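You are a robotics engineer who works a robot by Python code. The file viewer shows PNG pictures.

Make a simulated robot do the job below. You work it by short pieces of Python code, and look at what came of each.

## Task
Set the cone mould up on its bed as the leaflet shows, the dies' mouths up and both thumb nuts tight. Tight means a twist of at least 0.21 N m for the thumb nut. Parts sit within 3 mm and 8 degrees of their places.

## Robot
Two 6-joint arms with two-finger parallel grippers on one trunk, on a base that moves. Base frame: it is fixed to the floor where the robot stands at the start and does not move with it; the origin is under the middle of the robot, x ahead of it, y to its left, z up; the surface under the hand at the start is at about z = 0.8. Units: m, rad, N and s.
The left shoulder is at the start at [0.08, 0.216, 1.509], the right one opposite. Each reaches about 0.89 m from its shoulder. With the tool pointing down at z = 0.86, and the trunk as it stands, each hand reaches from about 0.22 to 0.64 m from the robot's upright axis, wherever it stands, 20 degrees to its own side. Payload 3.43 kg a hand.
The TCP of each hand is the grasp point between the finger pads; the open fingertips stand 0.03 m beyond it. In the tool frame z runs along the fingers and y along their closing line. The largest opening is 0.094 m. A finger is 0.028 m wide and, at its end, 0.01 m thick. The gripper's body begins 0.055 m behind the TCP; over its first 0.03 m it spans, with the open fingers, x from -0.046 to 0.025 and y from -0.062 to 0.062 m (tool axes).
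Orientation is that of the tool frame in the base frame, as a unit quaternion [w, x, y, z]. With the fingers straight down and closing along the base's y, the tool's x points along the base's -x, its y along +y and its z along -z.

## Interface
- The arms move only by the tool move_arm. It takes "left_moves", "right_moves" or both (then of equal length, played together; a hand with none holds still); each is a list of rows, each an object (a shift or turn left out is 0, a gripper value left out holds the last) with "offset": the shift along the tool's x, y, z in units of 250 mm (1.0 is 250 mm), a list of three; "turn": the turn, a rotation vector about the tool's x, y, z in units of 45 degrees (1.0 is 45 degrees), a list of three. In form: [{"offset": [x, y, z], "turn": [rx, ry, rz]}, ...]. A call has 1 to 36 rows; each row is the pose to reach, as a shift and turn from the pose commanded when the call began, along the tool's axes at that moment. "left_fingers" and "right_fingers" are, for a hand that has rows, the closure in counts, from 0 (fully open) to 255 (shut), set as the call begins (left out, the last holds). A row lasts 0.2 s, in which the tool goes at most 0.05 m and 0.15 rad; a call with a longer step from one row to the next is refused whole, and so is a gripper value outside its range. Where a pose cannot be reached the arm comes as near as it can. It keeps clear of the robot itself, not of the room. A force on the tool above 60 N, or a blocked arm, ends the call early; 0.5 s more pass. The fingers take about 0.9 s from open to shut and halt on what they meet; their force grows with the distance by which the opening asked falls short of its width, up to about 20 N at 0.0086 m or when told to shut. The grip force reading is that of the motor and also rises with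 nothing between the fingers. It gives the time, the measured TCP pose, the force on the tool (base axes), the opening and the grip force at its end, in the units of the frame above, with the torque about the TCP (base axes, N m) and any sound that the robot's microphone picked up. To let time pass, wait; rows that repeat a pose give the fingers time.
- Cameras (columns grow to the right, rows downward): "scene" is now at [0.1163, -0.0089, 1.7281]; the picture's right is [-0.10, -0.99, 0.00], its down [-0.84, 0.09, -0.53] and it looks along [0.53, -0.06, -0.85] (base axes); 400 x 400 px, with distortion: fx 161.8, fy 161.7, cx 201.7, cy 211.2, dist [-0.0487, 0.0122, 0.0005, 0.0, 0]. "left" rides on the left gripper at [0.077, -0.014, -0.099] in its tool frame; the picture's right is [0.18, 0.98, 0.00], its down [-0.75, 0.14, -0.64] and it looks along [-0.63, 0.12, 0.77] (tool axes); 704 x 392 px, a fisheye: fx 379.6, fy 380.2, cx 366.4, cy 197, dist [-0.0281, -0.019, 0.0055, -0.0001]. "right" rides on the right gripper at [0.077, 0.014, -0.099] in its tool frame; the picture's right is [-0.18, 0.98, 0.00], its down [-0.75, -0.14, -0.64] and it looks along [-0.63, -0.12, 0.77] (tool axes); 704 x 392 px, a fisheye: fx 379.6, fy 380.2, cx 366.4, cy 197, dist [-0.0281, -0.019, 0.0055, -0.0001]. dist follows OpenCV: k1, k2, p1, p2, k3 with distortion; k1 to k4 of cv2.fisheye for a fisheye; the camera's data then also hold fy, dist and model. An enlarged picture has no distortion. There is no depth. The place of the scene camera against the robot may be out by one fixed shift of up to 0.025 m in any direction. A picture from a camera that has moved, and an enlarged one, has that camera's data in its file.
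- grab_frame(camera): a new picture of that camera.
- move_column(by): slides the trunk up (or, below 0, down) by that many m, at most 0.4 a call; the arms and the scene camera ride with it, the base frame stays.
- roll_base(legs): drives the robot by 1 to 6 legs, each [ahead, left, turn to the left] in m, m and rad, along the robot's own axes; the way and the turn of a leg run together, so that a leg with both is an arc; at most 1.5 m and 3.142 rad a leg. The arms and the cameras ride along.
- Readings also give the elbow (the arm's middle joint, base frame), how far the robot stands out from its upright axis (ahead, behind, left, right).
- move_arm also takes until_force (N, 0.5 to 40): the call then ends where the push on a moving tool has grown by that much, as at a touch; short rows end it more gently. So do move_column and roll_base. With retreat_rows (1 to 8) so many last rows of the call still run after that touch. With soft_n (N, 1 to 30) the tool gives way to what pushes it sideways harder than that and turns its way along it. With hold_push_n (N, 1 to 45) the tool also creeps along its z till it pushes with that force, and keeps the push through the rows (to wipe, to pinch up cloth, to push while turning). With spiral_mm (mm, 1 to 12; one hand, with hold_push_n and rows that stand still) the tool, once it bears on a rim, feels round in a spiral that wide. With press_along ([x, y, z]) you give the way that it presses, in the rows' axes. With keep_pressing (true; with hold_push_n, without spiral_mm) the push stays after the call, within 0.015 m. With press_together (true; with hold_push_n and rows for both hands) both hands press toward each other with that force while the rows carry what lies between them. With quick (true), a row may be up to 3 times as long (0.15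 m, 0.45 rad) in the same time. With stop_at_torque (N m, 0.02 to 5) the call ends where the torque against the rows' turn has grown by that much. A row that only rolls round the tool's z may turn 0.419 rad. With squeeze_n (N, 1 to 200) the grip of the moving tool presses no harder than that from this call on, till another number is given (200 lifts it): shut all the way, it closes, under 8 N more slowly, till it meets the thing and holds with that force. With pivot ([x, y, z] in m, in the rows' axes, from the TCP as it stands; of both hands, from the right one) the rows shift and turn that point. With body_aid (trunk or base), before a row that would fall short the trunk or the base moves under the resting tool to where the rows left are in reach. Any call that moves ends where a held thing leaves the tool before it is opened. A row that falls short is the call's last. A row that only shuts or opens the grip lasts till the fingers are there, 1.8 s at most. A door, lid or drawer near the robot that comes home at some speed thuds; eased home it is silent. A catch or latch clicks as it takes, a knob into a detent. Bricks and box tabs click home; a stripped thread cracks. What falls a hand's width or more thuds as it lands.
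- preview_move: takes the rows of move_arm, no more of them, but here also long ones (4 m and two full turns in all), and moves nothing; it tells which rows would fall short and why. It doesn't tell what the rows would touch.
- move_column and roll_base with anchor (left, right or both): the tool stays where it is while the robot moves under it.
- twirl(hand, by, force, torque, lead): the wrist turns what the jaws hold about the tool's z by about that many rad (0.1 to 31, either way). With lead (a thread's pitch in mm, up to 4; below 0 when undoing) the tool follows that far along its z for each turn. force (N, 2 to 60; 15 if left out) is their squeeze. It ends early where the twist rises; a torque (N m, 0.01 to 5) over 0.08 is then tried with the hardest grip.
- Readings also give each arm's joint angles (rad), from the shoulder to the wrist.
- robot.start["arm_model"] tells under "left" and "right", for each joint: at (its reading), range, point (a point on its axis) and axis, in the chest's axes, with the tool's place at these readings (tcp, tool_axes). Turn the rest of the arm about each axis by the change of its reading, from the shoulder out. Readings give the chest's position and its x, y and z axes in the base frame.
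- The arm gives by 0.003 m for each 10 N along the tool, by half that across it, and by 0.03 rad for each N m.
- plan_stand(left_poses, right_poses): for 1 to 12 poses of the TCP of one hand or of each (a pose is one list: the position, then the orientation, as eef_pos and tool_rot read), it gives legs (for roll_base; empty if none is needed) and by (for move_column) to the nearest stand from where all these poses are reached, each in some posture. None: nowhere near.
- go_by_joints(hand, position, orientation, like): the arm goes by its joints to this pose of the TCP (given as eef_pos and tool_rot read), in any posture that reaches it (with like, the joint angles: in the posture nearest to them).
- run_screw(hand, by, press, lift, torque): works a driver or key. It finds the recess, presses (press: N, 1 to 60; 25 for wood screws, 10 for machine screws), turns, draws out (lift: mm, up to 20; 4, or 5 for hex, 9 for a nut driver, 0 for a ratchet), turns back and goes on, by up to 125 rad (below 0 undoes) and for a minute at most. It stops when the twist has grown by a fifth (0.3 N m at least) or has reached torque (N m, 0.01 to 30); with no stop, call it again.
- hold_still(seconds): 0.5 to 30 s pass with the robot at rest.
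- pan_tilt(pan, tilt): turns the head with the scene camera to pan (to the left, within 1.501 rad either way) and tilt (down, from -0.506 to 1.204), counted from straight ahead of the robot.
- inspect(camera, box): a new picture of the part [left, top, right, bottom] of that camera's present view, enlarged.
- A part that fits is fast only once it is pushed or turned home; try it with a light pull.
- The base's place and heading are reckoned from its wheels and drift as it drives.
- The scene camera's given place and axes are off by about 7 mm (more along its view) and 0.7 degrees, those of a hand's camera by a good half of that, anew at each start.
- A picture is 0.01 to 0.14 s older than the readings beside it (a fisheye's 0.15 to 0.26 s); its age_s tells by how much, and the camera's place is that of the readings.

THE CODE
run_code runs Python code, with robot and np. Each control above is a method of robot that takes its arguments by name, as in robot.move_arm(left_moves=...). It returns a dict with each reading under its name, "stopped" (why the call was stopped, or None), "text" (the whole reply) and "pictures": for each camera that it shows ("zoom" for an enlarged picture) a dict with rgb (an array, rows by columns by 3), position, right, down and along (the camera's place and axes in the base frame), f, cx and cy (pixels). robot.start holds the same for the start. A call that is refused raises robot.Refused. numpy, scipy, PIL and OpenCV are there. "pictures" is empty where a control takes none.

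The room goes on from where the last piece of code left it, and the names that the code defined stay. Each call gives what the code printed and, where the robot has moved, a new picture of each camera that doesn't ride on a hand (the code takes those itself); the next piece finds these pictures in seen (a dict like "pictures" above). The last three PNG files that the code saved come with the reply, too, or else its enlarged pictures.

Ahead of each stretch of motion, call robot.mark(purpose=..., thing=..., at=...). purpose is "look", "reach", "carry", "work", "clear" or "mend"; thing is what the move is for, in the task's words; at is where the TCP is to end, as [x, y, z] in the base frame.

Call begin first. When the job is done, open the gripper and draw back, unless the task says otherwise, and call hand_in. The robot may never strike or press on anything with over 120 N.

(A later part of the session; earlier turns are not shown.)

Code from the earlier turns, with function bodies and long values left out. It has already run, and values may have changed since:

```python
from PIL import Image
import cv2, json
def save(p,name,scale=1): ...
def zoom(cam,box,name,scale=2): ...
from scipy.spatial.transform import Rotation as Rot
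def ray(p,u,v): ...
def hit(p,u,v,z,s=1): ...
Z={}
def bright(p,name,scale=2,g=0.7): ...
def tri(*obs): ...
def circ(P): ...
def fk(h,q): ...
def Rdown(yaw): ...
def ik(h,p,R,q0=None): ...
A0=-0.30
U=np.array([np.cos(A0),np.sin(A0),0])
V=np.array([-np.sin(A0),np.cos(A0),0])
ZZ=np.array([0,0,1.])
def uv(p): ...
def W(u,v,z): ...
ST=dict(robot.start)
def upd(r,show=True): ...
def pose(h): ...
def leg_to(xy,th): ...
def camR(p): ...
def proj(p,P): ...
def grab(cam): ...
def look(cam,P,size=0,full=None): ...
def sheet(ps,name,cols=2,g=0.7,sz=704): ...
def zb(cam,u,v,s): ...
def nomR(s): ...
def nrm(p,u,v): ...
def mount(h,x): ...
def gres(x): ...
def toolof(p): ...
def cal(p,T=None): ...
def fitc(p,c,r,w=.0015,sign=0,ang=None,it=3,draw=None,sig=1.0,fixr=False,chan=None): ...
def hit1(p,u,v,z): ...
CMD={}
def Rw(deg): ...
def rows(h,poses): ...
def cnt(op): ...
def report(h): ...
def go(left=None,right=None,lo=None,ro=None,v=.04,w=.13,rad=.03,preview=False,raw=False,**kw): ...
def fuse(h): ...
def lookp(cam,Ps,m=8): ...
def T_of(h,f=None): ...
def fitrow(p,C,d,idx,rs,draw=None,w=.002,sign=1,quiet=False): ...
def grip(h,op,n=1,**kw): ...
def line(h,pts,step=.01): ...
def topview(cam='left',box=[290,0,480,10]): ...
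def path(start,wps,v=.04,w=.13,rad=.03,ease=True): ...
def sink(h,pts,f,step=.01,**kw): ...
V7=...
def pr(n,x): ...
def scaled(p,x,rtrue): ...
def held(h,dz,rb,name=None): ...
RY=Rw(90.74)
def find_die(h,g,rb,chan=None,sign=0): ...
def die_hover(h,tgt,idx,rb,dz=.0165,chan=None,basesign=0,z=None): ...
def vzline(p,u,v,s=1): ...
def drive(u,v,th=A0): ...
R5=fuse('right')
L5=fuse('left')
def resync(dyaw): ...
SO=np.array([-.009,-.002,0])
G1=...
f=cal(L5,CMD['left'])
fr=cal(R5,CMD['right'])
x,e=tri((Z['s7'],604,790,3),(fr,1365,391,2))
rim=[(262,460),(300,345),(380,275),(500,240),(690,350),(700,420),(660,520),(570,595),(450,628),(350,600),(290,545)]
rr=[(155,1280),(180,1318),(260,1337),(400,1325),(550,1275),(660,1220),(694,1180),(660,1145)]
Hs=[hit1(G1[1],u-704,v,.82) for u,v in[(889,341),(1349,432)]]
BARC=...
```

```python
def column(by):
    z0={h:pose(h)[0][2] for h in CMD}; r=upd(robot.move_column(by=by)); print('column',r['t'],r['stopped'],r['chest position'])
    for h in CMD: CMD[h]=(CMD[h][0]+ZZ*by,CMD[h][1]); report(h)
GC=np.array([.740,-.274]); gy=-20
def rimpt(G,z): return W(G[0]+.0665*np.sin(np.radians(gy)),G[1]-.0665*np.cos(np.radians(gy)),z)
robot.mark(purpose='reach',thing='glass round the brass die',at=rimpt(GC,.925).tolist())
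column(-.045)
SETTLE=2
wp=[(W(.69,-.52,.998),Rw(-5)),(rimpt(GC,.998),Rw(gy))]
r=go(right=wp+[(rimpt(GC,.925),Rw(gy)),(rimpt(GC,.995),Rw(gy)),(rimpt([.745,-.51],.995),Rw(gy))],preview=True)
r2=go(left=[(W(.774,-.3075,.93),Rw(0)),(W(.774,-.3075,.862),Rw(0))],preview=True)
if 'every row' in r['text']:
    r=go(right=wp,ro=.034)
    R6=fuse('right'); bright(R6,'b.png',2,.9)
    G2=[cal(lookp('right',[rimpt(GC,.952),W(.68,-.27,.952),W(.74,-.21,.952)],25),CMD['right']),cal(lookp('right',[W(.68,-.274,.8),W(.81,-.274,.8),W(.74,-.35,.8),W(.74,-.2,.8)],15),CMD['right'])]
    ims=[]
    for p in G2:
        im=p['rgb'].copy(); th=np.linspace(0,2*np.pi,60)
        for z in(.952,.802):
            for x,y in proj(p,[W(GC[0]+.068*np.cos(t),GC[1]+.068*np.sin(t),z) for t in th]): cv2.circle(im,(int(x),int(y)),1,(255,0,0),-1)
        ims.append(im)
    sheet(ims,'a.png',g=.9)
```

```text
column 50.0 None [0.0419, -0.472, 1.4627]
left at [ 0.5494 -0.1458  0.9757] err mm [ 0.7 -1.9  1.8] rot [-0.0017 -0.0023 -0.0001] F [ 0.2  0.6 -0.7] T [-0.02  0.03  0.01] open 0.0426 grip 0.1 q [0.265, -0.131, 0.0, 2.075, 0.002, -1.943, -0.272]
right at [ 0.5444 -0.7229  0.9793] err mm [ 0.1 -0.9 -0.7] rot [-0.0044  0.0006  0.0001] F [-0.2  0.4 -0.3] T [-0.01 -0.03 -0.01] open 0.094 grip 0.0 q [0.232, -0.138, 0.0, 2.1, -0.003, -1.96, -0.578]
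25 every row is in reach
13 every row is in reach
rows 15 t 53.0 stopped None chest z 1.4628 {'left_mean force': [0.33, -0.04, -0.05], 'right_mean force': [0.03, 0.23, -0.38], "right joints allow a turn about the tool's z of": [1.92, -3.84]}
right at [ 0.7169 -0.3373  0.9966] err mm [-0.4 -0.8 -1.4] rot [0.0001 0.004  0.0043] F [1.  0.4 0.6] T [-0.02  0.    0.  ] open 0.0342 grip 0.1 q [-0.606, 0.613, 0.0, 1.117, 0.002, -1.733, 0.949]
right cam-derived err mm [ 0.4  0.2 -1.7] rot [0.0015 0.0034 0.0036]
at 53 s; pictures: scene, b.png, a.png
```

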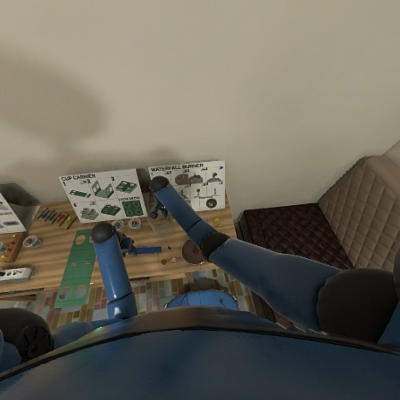

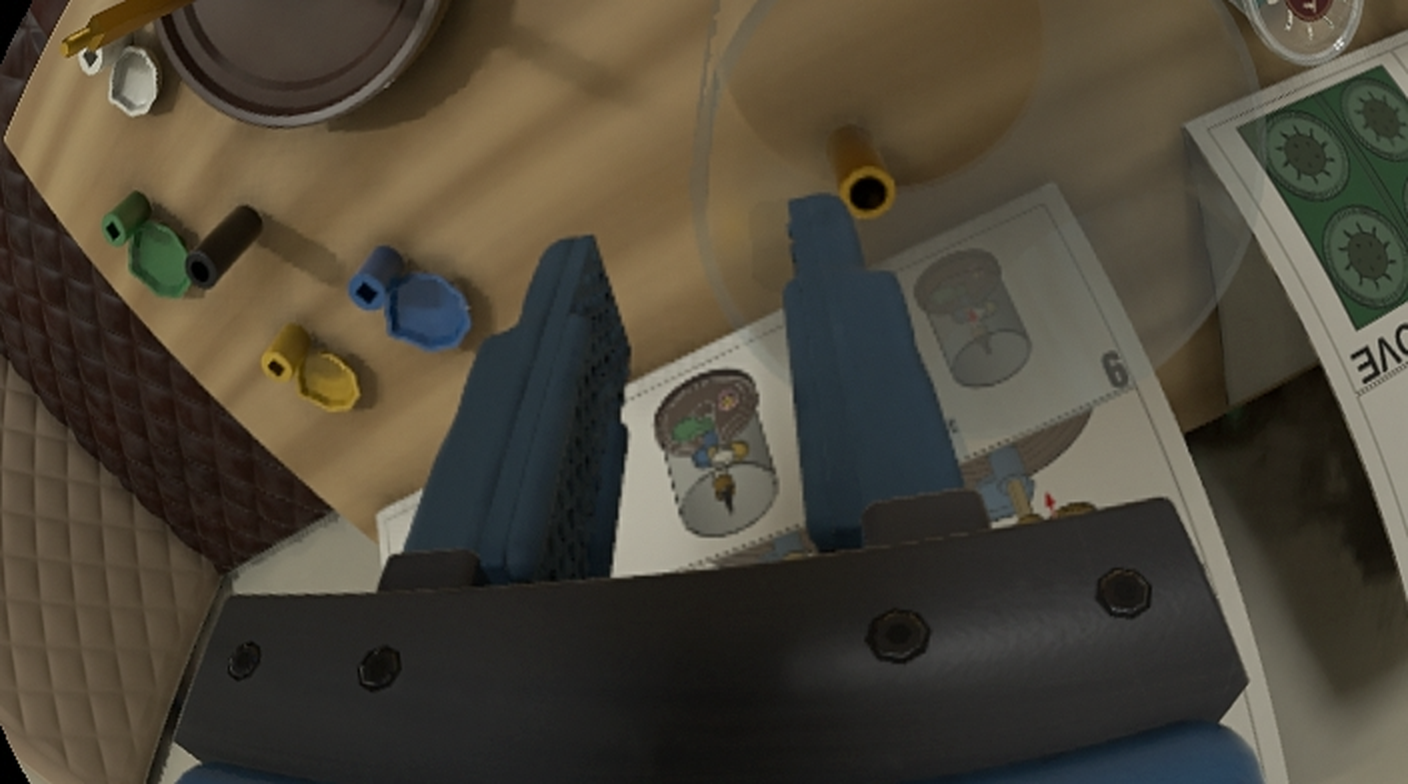

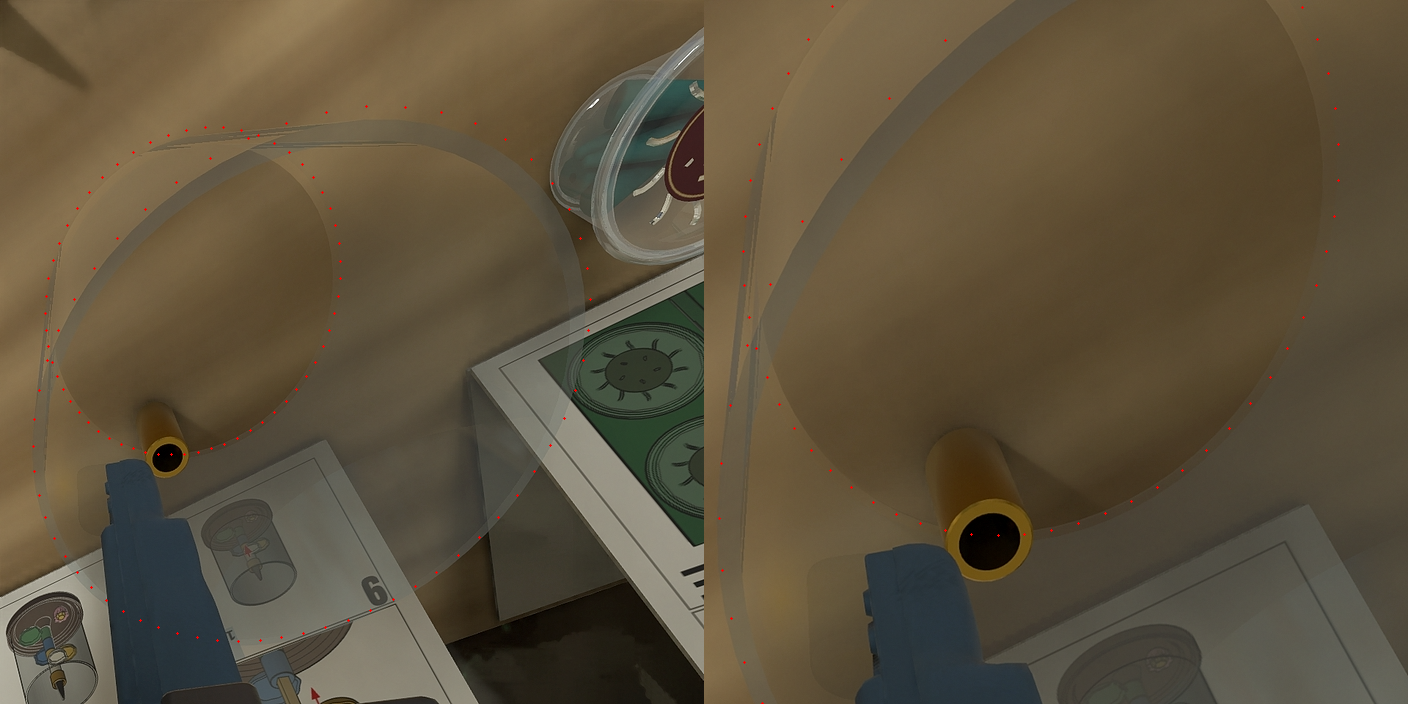

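```python
rp=[(32,470),(52,350),(120,245),(215,160),(300,128),(400,120),(500,150),(560,205),(586,300),(565,420),(500,515),(420,585),(45,530)]
for z in(.952,.954): print(z,circ([uv(hit1(G2[0],u,v,z)) for u,v in rp]))
c,rr,e=circ([uv(hit1(G2[0],u,v,.952)) for u,v in rp]); GC=c
print('inner base',circ([uv(hit1(G2[1],u-704,v,.802)) for u,v in[(775,380),(830,470),(900,515),(1100,513),(1200,447),(1290,320),(1323,180),(1300,45)]]))
pr('die',fitc(G2[1],hit1(G2[1],989-704,542,.848),.00695,w=.001,sign=1))
gb=cal(lookp('right',[W(.648,-.563,.83)],30),CMD['right']); print('black',uv(hit(cal(R6,CMD['right']),201,270,.848,2)))
SETTLE=0
r=go(right=[(rimpt(GC,.975),Rw(gy)),(rimpt(GC,.935),Rw(gy))],v=.02,rad=.005)
r=grip('right',0)
bright(grab('right'),'a.png',1,.9); bright(grab('left'),'b.png',1,.8)
```

```text
0.952 (array([ 0.7411, -0.2751]), np.float64(0.06819), np.float64(0.00043))
0.954 (array([ 0.7399, -0.2754]), np.float64(0.06721), np.float64(0.00042))
inner base (array([ 0.7409, -0.2754]), np.float64(0.06586), np.float64(0.00041))
die [ 0.7762 -0.3087  0.848 ] (0.00697, 4e-05)
black [ 0.6479 -0.5638  0.848 ]
rows 5 t 54.4 stopped None chest z 1.4628 {"right joints allow a turn about the tool's z of": [1.92, -3.84]}
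right at [ 0.7183 -0.339   0.9337] err mm [-0.1 -1.4 -1.3] rot [0.0021 0.0039 0.0043] F [ 0.1  0.9 -0.5] T [ 0.03 -0.01  0.02] open 0.0342 grip 0.1 q [-0.602, 0.627, 0.0, 0.892, 0.002, -1.522, 0.944]
grip t 55.3 None {'left_mean force': [-0.11, -0.01, -0.1], 'right_mean force': [0.94, 0.89, -0.23]}
right at [ 0.7185 -0.3353  0.933 ] err mm [ 0.1  2.2 -2. ] rot [0.0001 0.004  0.0037] F [3.2 3.8 0.3] T [-0.05  0.06  0.06] open 0.0077 grip 19.5 q [-0.604, 0.628, 0.0, 0.892, 0.002, -1.52, 0.944]
at 55 s; pictures: scene, a.png, b.png
```

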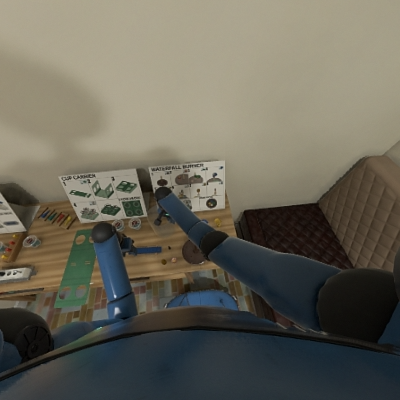

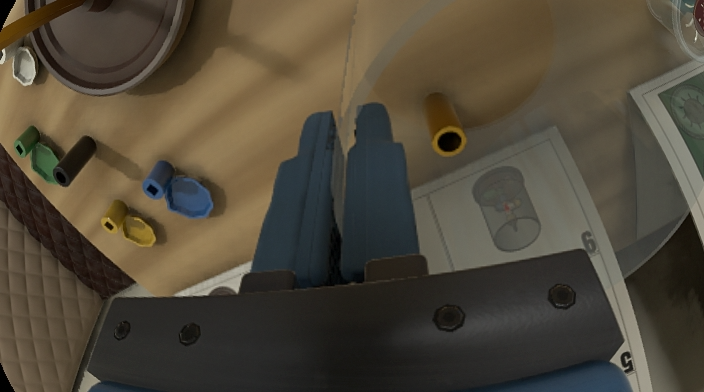

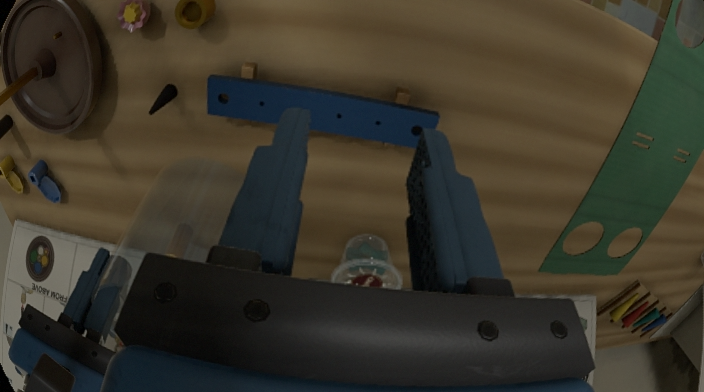

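```python
robot.mark(purpose='carry',thing='glass round the brass die',at=rimpt([.745,-.51],1.003).tolist())
SETTLE=1
r=go(right=[(rimpt(GC+[.001,-.001],.945),Rw(gy)),(rimpt(GC+[.005,-.012],1.005),Rw(gy))],v=.018,rad=.005)
G3=[cal(lookp('right',[rimpt(GC,1.02),W(.68,-.27,1.02),W(.74,-.21,1.02)],25),CMD['right']),cal(lookp('left',[W(.738,-.295,.8),W(.776,-.335,.85),W(.66,-.295,.8),W(.7,-.37,.95)],15),CMD['left'])]
ims=[]
for p in G3:
    im=p['rgb'].copy(); th=np.linspace(0,2*np.pi,60)
    for z in(1.022,.872):
        for x,y in proj(p,[W(GC[0]+.005+.068*np.cos(t),GC[1]-.012+.068*np.sin(t),z) for t in th]): cv2.circle(im,(int(x),int(y)),1,(255,0,0),-1)
    ims.append(im)
sheet(ims,'a.png',g=.9); Z['s9']=zoom('scene',[135,185,202,252],'b.png',2)
```

```text
rows 7 t 57.0 stopped stopped in row 4 (right hand): the force on the tool passed its limit at 73 N (the readings are from after the stop); the commanded pose is now the measured one chest z 1.4624 {"right joints allow a turn about the tool's z of": [1.92, -3.84], 'stops so far': '1, the hardest at 73 N', 'stopped in row 4 (right hand)': 'the force on the tool passed its limit at 73 N (the readings are from after the stop); the commanded pose is now the measured one'}
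right at [ 0.7189 -0.3373  0.936 ] err mm [ -4.5  12.3 -69. ] rot [0.0023 0.0139 0.0081] F [ 4.1  3.  -1.9] T [0.18 0.19 0.03] open 0.0077 grip 19.9 q [-0.6, 0.628, 0.0, 0.902, 0.01, -1.539, 0.939]
at 57 s; hardest force stop 73 N; pictures: scene, a.png, b.png
```

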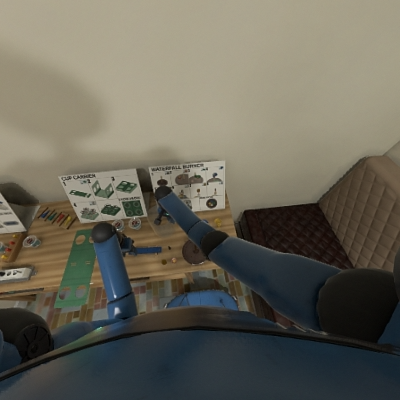

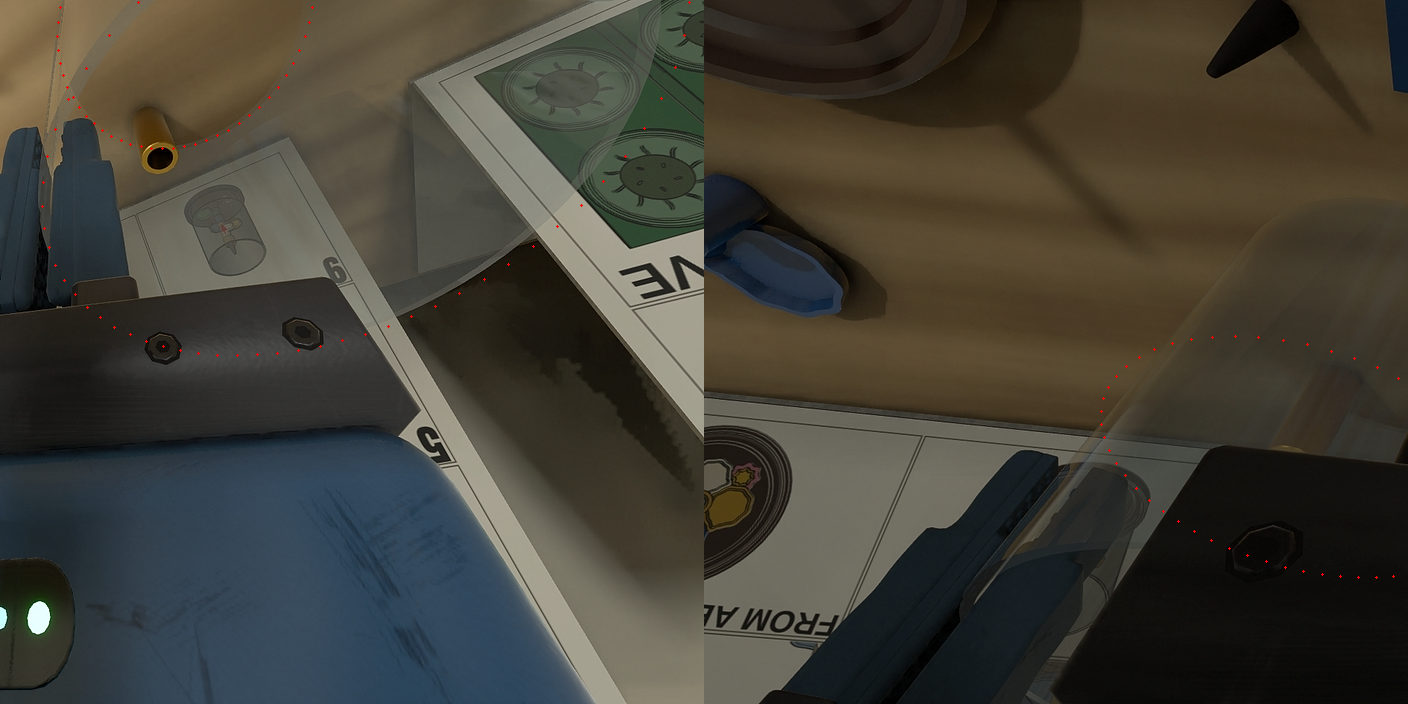

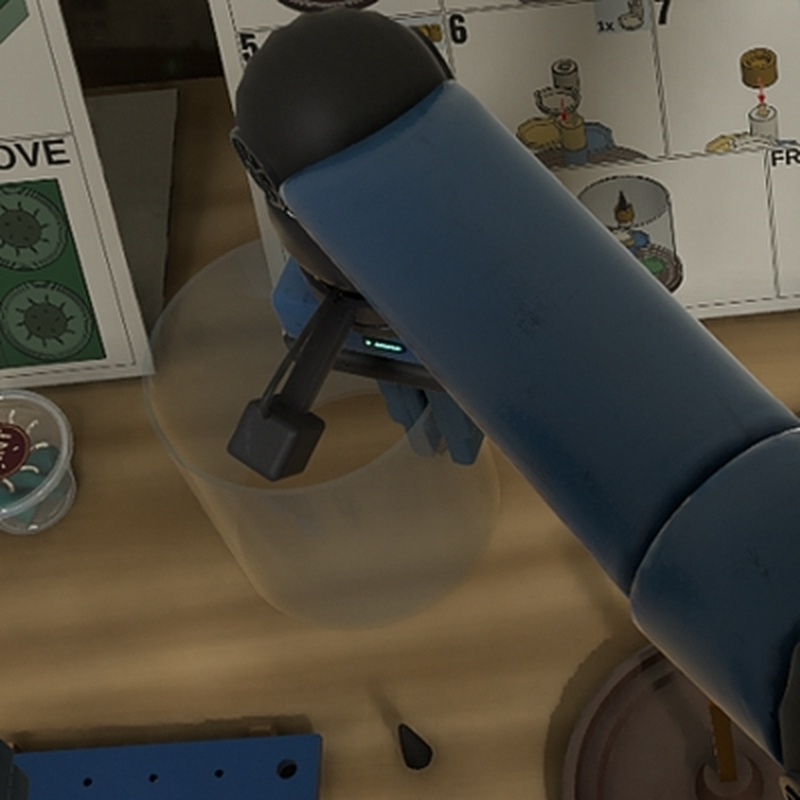

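```python
print(r['text'])
P,R=pose('right'); f=grab('right'); a=toolof(f); CMD['right']=((P+a[0])/2,Rot.from_matrix([R,a[1]]).mean().as_matrix())
def tp(h,*pts): return [CMD[h][0]+CMD[h][1]@np.array(p) for p in pts]
G4=[cal(lookp('right',tp('right',[0,0,.03],[0,0,-.02]),20),CMD['right']),cal(lookp('left',tp('right',[0,0,.03],[0,-.06,-.06],[.03,0,-.1]),15),CMD['left'])]
sheet(G4,'a.png',g=.6)
def overlay(p,T,boxes,s=3,g=.6):
    im=cv2.resize((255*(p['rgb']/255.)**g).astype(np.uint8),None,fx=s,fy=s,interpolation=cv2.INTER_CUBIC)
    for (x0,x1,y0,y1,z0,z1),col in boxes:
        c=np.array([[x,y,z] for x in(x0,x1) for y in(y0,y1) for z in(z0,z1)]); q=(proj(p,T[0]+c@T[1].T)+.5)*s-.5
        for i in range(8):
            for b in(1,2,4):
                if not i&b: cv2.line(im,tuple(int(v) for v in q[i]),tuple(int(v) for v in q[i|b]),col,1,cv2.LINE_AA)
    return im
BX=[((-.046,.025,-.047,.047,-.085,-.055),(255,0,0)),((-.014,.014,-.057,-.047,-.055,.03),(0,255,0)),((-.014,.014,.047,.057,-.055,.03),(0,255,0))]
T0=(np.array(robot.start['left_eef_pos'])+W(.009,.002,0),Rdown(0))
Image.fromarray(overlay(Z['l2'],T0,BX)).save('b.png')
Image.fromarray(overlay(cal(V7[3],(T_of('right')[0]*0+W(.522,.2013,1.0243),Rw(20))),(W(.5356,.5421,.8527),RY),BX[:1],2)).save('c.png')
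```

```text
t: 57.0
left_eef_pos: [0.4823, -0.2997, 0.9728]
left_tool_rot: [0.0, 0.154, 0.988, -0.001]
left_contact_force: [-0.5, 0.8, -0.6]
left_torque: [-0.02, -0.01, -0.02]
left_opening: 0.0426
left_grip_force: 0.1
left_joint angles: [0.265, -0.131, 0.0, 2.073, 0.002, -1.939, -0.271]
left_elbow: [0.1707, -0.2857, 1.0978]
right_eef_pos: [0.5871, -0.5347, 0.936]
right_tool_rot: [-0.007, 0.315, 0.949, 0.001]
right_contact_force: [4.8, 1.7, -1.9]
right_torque: [0.23, 0.13, 0.03]
right_opening: 0.0077
right_grip_force: 19.9
right_joint angles: [-0.6, 0.628, 0.0, 0.902, 0.01, -1.539, 0.939]
right_elbow: [0.2882, -0.6277, 1.1918]
right joints allow a turn about the tool's z of: [1.92, -3.84]
trunk travel left (down, up): [-0.794, 0.046]
robot x, y, heading: [0.0402, -0.4733, -0.304]
stands out: [0.596, 0.381, 0.353, 0.362]
chest position: [0.0447, -0.4708, 1.4624]
chest axes: [[0.9545, -0.2981, -0.0015], [0.2981, 0.9545, -0.0008], [0.0016, 0.0003, 1.0]]
head pan, tilt: [-0.105, 1.014]
stops so far: 1, the hardest at 73 N
stopped in row 4 (right hand): the force on the tool passed its limit at 73 N (the readings are from after the stop); the commanded pose is now the measured one
at 57 s; pictures: a.png, b.png, c.png
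```

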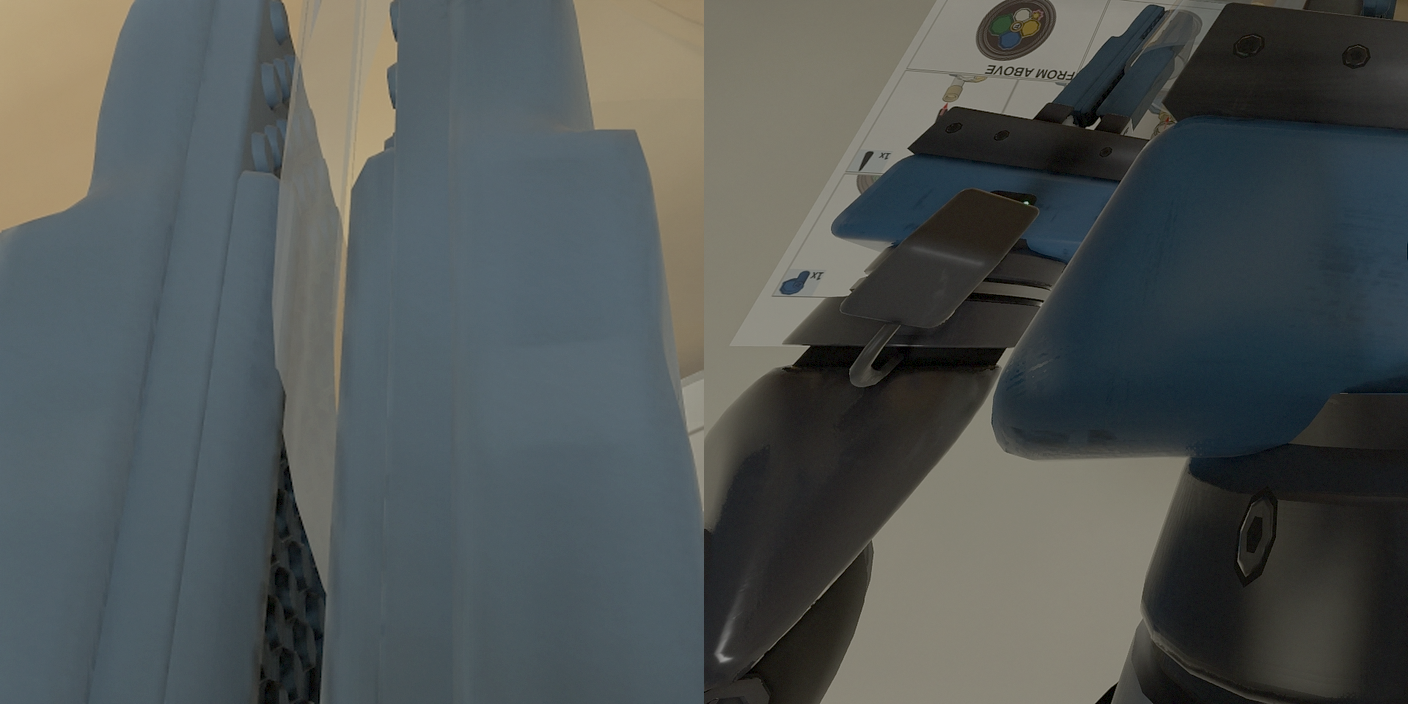

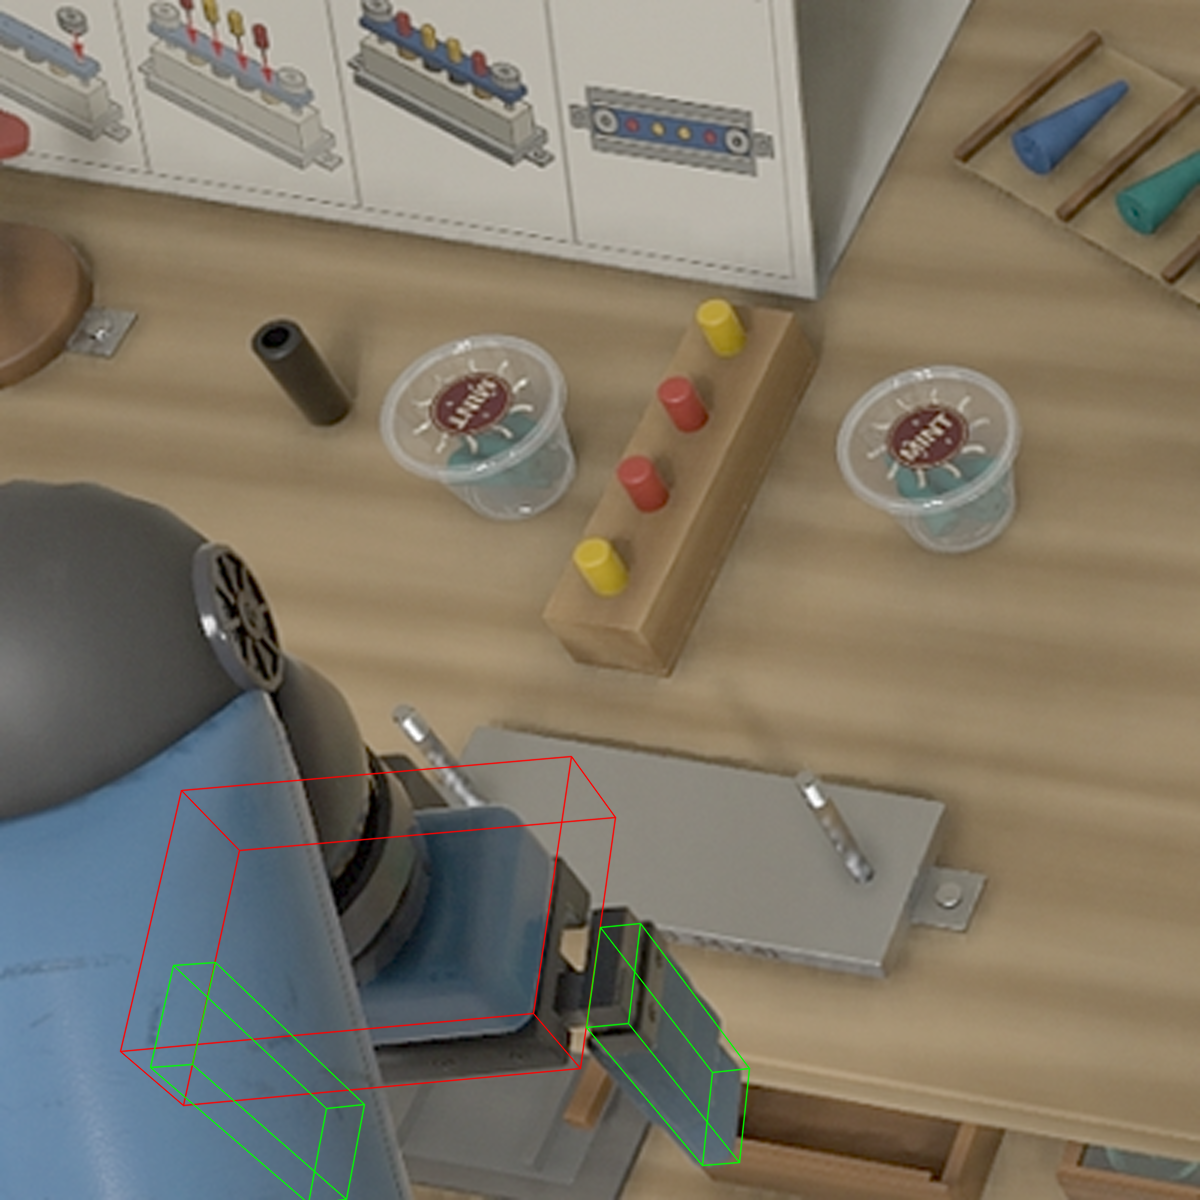

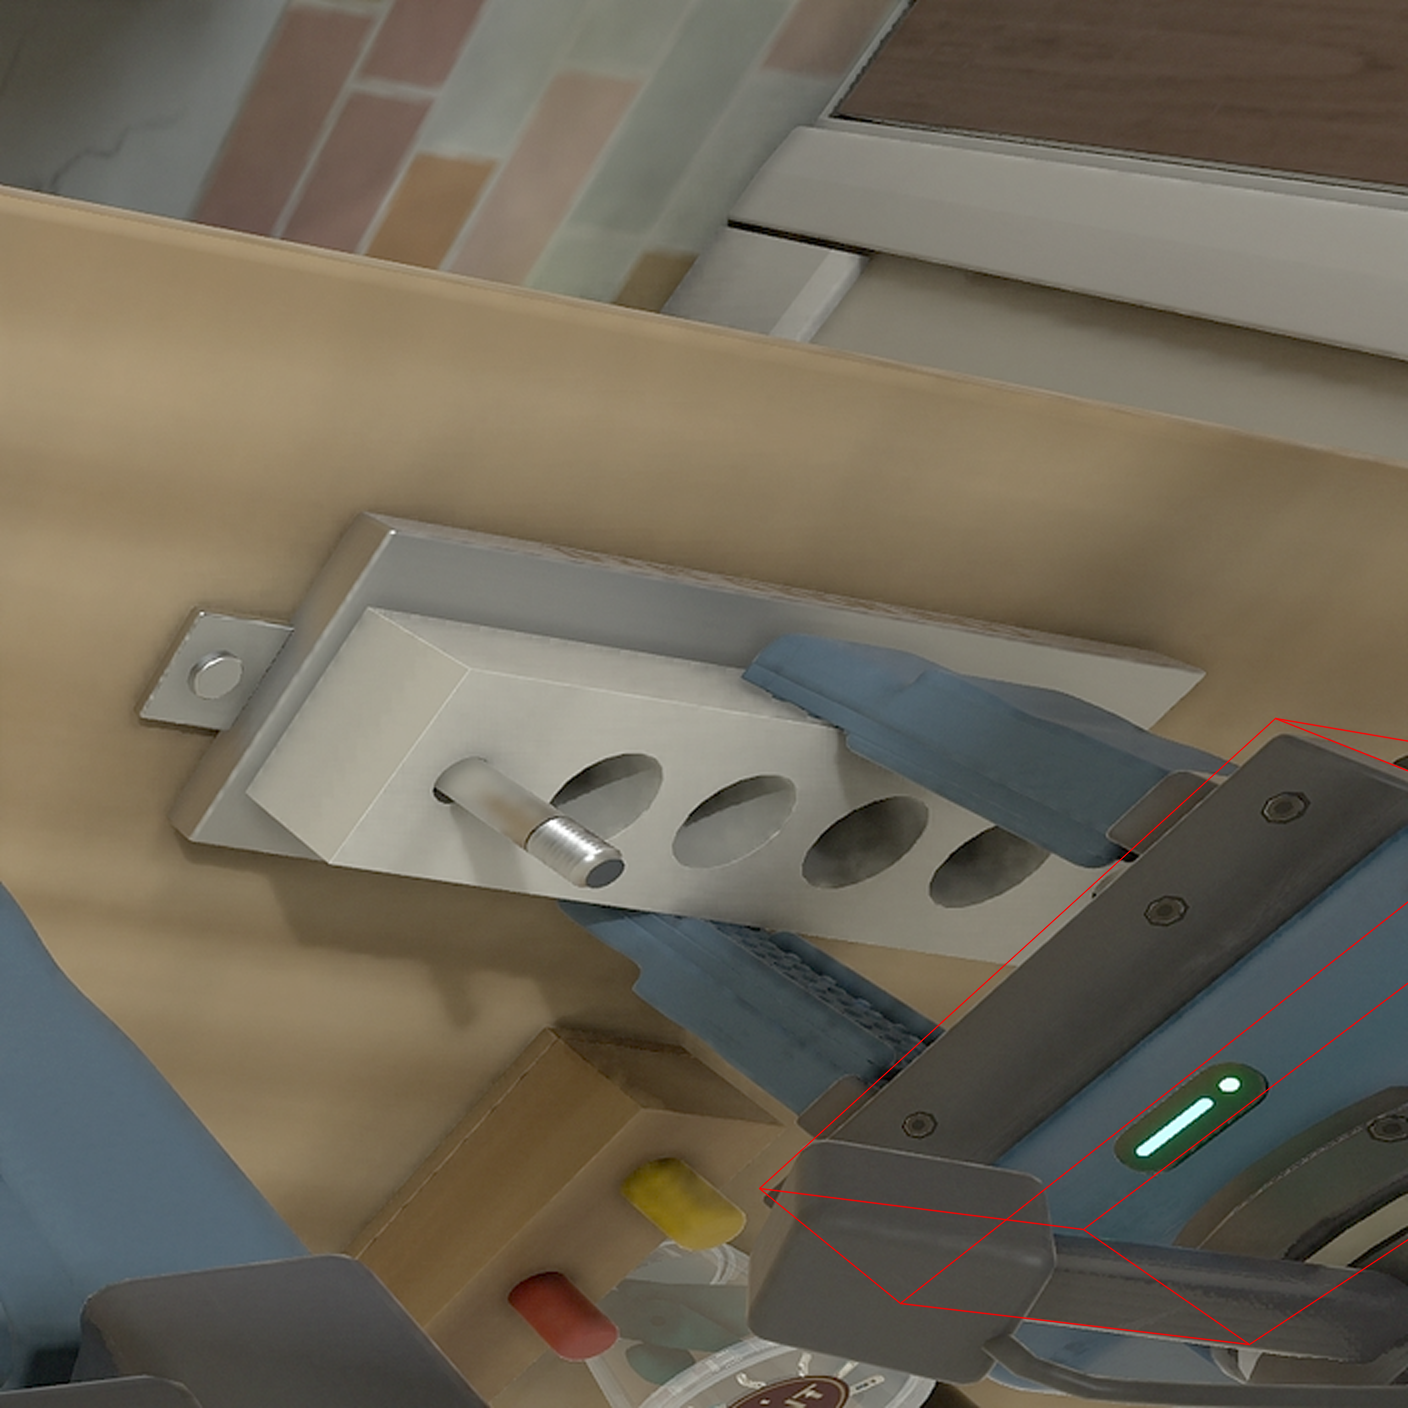

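```python
def Rt(yaw,tilt): return Rw(yaw)@Rot.from_euler('y',np.radians(tilt)).as_matrix()   # fingers lean to tool +x
def boxpts(x0,x1,y0,y1,z0,z1): return np.array([[x,y,z] for x in np.linspace(x0,x1,5) for y in np.linspace(y0,y1,5) for z in np.linspace(z0,z1,30)])
def clear(T,G,op,ztop=.952,Ri=.0657,Ro=.0683):
    parts=dict(tip=boxpts(-.0138,.0138,-op/2-.01,op/2+.01,.005,.03),finger=boxpts(-.015,.015,-op/2-.019,op/2+.019,-.055,.005),housing=boxpts(-.025,.025,-.0465,.0465,-.11,-.055),
      motor=boxpts(-.046,0,-.02,.02,-.12,-.055),fullbox=boxpts(-.046,0,-.0465,.0465,-.085,-.055),camera=boxpts(.058,.108,-.036,.006,-.135,-.086))
    out={}
    for n,p in parts.items():
        w=T[0]+p@T[1].T; rr=np.hypot(w@U-G[0],w@V-G[1]); dr=np.maximum(Ri-rr,rr-Ro); dz=w[:,2]-ztop
        d=np.where(dz>0,np.hypot(np.maximum(dr,0),dz),Ri-rr); out[n]=round(float(d.min()*1e3),1)
    return out
def diepose(D,G,ztip,tilt,inset=.004):
    e=(np.array(D[:2])-G); e/=np.linalg.norm(e); R=Rt(np.degrees(np.arctan2(-e[1],-e[0])),tilt)
    return W(D[0]-inset*e[0],D[1]-inset*e[1],ztip)-.03*R[:,2],R
D2=np.array([.7752,-.3080,.848]); G_=GC+[-.001,.0007]
for tl in(17,19,21,23): print(tl,clear(diepose(D2,G_,.836,tl),G_,.027))
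Th=diepose(D2,G_,.968,21,.012); Tm=diepose(D2,G_,.90,21,.009); Tg=diepose(D2,G_,.836,21)
print(uv(Th[0]),uv(Tg[0]),clear(Tm,G_,.028),uv(Tg[1][:,2]))
go(left=[(W(.63,-.17,.99),Rt(80,8)),Th,Tm,Tg],preview=True)
c=uv(CMD['right'][0])
go(right=[(W(c[0],c[1],1.003),Rw(gy)),(W(.69,-.47,.995),Rw(0)),(W(.648,-.564,.93),Rw(20)),(W(.648,-.564,.89),Rw(20))],preview=True)
```

```text
17 {'tip': 3.4, 'finger': 4.7, 'housing': 2.0, 'motor': 21.1, 'fullbox': 8.6, 'camera': 11.9}
19 {'tip': 3.5, 'finger': 5.6, 'housing': 4.0, 'motor': 16.5, 'fullbox': 6.7, 'camera': 12.6}
21 {'tip': 3.6, 'finger': 6.4, 'housing': 6.0, 'motor': 11.8, 'fullbox': 4.6, 'camera': 13.1}
23 {'tip': 3.8, 'finger': 7.2, 'housing': 7.9, 'motor': 7.0, 'fullbox': 2.6, 'camera': 13.6}
[ 0.7588 -0.2923  0.996 ] [ 0.7645 -0.2978  0.864 ] {'tip': 8.0, 'finger': 10.2, 'housing': 25.1, 'motor': 28.5, 'fullbox': 13.6, 'camera': 77.1} [ 0.2587 -0.248  -0.9336]
25 left hand would fall short: row 16, 17, 18, 19, 20, 21, 22, 23, 24, 25 (row 16: the arm would meet the other arm; short by 0.02 m and 0.105 rad; no clear posture reaches the last pose from here; it does with the base 0.0 m ahead and -0.1 to the left; it does with the tool turned by [-0.227, -0.122, 0.0] rad about the base axes; with body_aid the robot looks for a place from which the rows are in reach)
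12 every row is in reach
at 57 s; pictures: scene
```

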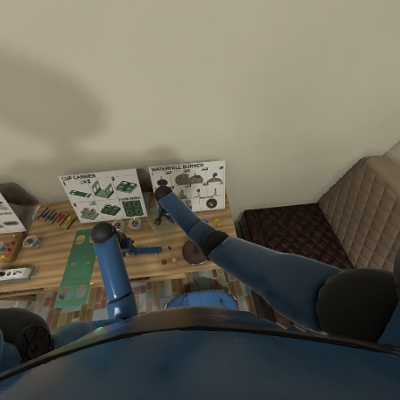

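```python
robot.mark(purpose='mend',thing='glass round the brass die',at=W(.648,-.564,.89).tolist())
r=grip('right',.036)
P,R=pose('right'); SETTLE=2
c=uv(CMD['right'][0])
pr_=path(CMD['right'],[(W(c[0],c[1],1.008),Rw(gy)),(W(.69,-.47,.995),Rw(0)),(W(.648,-.564,.93),Rw(20)),(W(.648,-.564,.89),Rw(20))],rad=.015)
Th=diepose(D2,G_,.975,21,.016)
pl_=path(CMD['left'],[(W(.63,-.17,1.003),Rt(80,8)),Th,diepose(D2,G_,.945,21,.011),Tm],rad=.015)
pr_+= [pr_[-1]]*(len(pl_)-len(pr_))
r=go(left=pl_,right=pr_,raw=True,preview=True)
for T in pl_[8:]: print(uv(T[0]),clear(T,G_,.03))
```

```text
grip t 58.5 None {'left_mean force': [-0.18, -0.16, -0.01], 'right_mean force': [1.06, 0.21, -0.57], 'stops so far': '1, the hardest at 73 N'}
right at [ 0.718  -0.3367  0.9364] err mm [-1.7  0.3  0.6] rot [-0.0007  0.0013  0.0005] F [-0.2  0.4  0.3] T [-0.02  0.04 -0.03] open 0.0357 grip 0.1 q [-0.599, 0.628, 0.0, 0.901, 0.01, -1.539, 0.937]
25 left hand would fall short: row 6, 7, 8, 9, 10, 11, 12 (row 6: joint 5 at its end (1 is at the shoulder); short by 0.005 m and 0.07 rad; another posture of the arm reaches the last pose; with body_aid the robot looks for a place from which the rows are in reach)
[ 0.6102 -0.1636  0.9959] {'tip': 76.4, 'finger': 78.2, 'housing': 115.6, 'motor': 130.6, 'fullbox': 116.0, 'camera': 151.5}
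[ 0.6173 -0.1659  0.9984] {'tip': 68.8, 'finger': 73.0, 'housing': 114.5, 'motor': 129.1, 'fullbox': 116.2, 'camera': 148.7}
[ 0.6245 -0.1682  1.001 ] {'tip': 62.1, 'finger': 69.1, 'housing': 114.3, 'motor': 128.1, 'fullbox': 117.1, 'camera': 147.4}
[ 0.6339 -0.1738  1.003 ] {'tip': 52.6, 'finger': 63.7, 'housing': 113.6, 'motor': 125.3, 'fullbox': 116.6, 'camera': 146.6}
[ 0.6496 -0.1886  1.003 ] {'tip': 34.9, 'finger': 53.6, 'housing': 110.9, 'motor': 116.8, 'fullbox': 111.8, 'camera': 146.3}
[ 0.6653 -0.2036  1.003 ] {'tip': 25.2, 'finger': 49.2, 'housing': 108.5, 'motor': 110.4, 'fullbox': 108.5, 'camera': 147.1}
[ 0.6811 -0.2185  1.003 ] {'tip': 21.0, 'finger': 45.7, 'housing': 105.7, 'motor': 105.9, 'fullbox': 105.7, 'camera': 147.8}
[ 0.6966 -0.2332  1.003 ] {'tip': 18.3, 'finger': 42.5, 'housing': 101.2, 'motor': 101.2, 'fullbox': 101.2, 'camera': 150.9}
[ 0.7124 -0.2482  1.003 ] {'tip': 20.7, 'finger': 41.1, 'housing': 96.9, 'motor': 94.9, 'fullbox': 94.9, 'camera': 156.0}
[ 0.7282 -0.2632  1.003 ] {'tip': 36.1, 'finger': 44.9, 'housing': 94.9, 'motor': 89.2, 'fullbox': 89.3, 'camera': 155.1}
[ 0.7439 -0.2781  1.003 ] {'tip': 39.0, 'finger': 51.5, 'housing': 94.0, 'motor': 87.1, 'fullbox': 86.8, 'camera': 153.1}
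[ 0.7569 -0.2904  0.9931] {'tip': 22.1, 'finger': 43.2, 'housing': 84.9, 'motor': 79.0, 'fullbox': 76.1, 'camera': 142.4}
[ 0.7601 -0.2935  0.9549] {'tip': 8.7, 'finger': 11.2, 'housing': 48.2, 'motor': 45.5, 'fullbox': 38.5, 'camera': 104.0}
[ 0.7607 -0.2941  0.9341] {'tip': 7.9, 'finger': 9.8, 'housing': 29.8, 'motor': 31.1, 'fullbox': 18.7, 'camera': 83.2}
[ 0.7609 -0.2943  0.928 ] {'tip': 7.6, 'finger': 9.6, 'housing': 25.1, 'motor': 28.5, 'fullbox': 13.6, 'camera': 77.1}
[ 0.7609 -0.2943  0.928 ] {'tip': 7.6, 'finger': 9.6, 'housing': 25.1, 'motor': 28.5, 'fullbox': 13.6, 'camera': 77.1}
[ 0.7609 -0.2943  0.928 ] {'tip': 7.6, 'finger': 9.6, 'housing': 25.1, 'motor': 28.5, 'fullbox': 13.6, 'camera': 77.1}
at 58 s; pictures: scene
```

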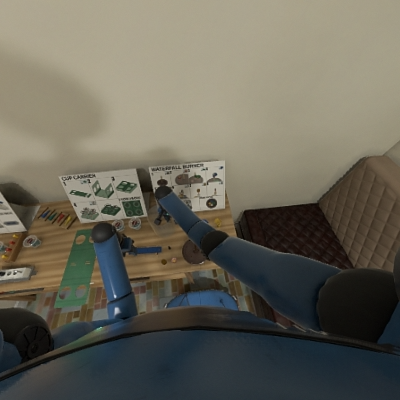

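```python
Rmid=Rot.from_rotvec(Tg[1][:,1]*np.radians(13)).as_matrix()@Rw(75)
pr_=path(CMD['right'],[(W(c[0],c[1],1.008),Rw(gy)),(W(.69,-.47,.995),Rw(0)),(W(.648,-.564,.93),Rw(20)),(W(.648,-.564,.89),Rw(20))],rad=.015)
pl_=path(CMD['left'],[(W(.645,-.185,1.003),Rmid),Th,diepose(D2,G_,.945,21,.011),Tm],rad=.015,v=.03)
pr_+= [pr_[-1]]*(len(pl_)-len(pr_))
r=go(left=pl_,right=pr_,raw=True,preview=True); mc=min(min(clear(T,G_,.03).values()) for T in pl_[6:]); print(mc,[uv(T[0]) for T in pl_[:7]])
if 'every row' in r['text'] and mc>5:
    robot.mark(purpose='reach',thing='brass die',at=Tg[0].tolist())
    r=go(left=pl_,right=pr_,raw=True,lo=.028,ro=.042)
    L7=fuse('left'); bright(L7,'b.png',2,.7)
    G5=[cal(lookp('left',[W(*D2),W(D2[0],D2[1],.8)],35),CMD['left']),cal(lookp('left',tp('left',[.025,.046,-.055],[.025,-.046,-.055],[0,0,.1]),20),CMD['left'])]
    sheet(G5,'a.png'); Z['s9']=zoom('scene',[125,185,192,252],'c.png',2)
```

```text
25 every row is in reach
7.6 [array([ 0.5534, -0.146 ,  0.9753]), array([ 0.5626, -0.1499,  0.9781]), array([ 0.572 , -0.1539,  0.981 ]), array([ 0.5812, -0.1578,  0.9837]), array([ 0.5906, -0.1618,  0.9866]), array([ 0.5998, -0.1658,  0.9894]), array([ 0.6092, -0.1698,  0.9922])]
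rows 25 t 63.5 stopped None chest z 1.4631 {'left_mean force': [-0.05, -0.07, 0.21], 'right_mean force': [0.19, 0.07, 0.2], "left joints allow a turn about the tool's z of": [5.411, -0.524], "right joints allow a turn about the tool's z of": [3.142, -2.793], 'stops so far': '1, the hardest at 73 N'}
left at [ 0.7608 -0.2938  0.9297] err mm [-0.1  0.5  1.7] rot [0.0003 0.0003 0.0039] F [-0.1  0.2  0.6] T [ 0.03  0.02 -0.01] open 0.0284 grip 0.1 q [-0.047, 0.26, 0.0, 1.422, 0.241, -1.403, 2.424]
right at [ 0.6456 -0.5637  0.8911] err mm [-2.4  0.3  1.1] rot [-0.0006  0.0019 -0.0031] F [-0.2  0.2  0.3] T [ 0.01 -0.02  0.03] open 0.0416 grip 0.1 q [-0.23, 0.115, 0.0, 1.534, 0.0, -1.649, -0.119]
left cam-derived err mm [-0.6 -0.3  2.8] rot [-0.0013 -0.0016  0.0037]
at 64 s; pictures: scene, b.png, a.png, c.png
```

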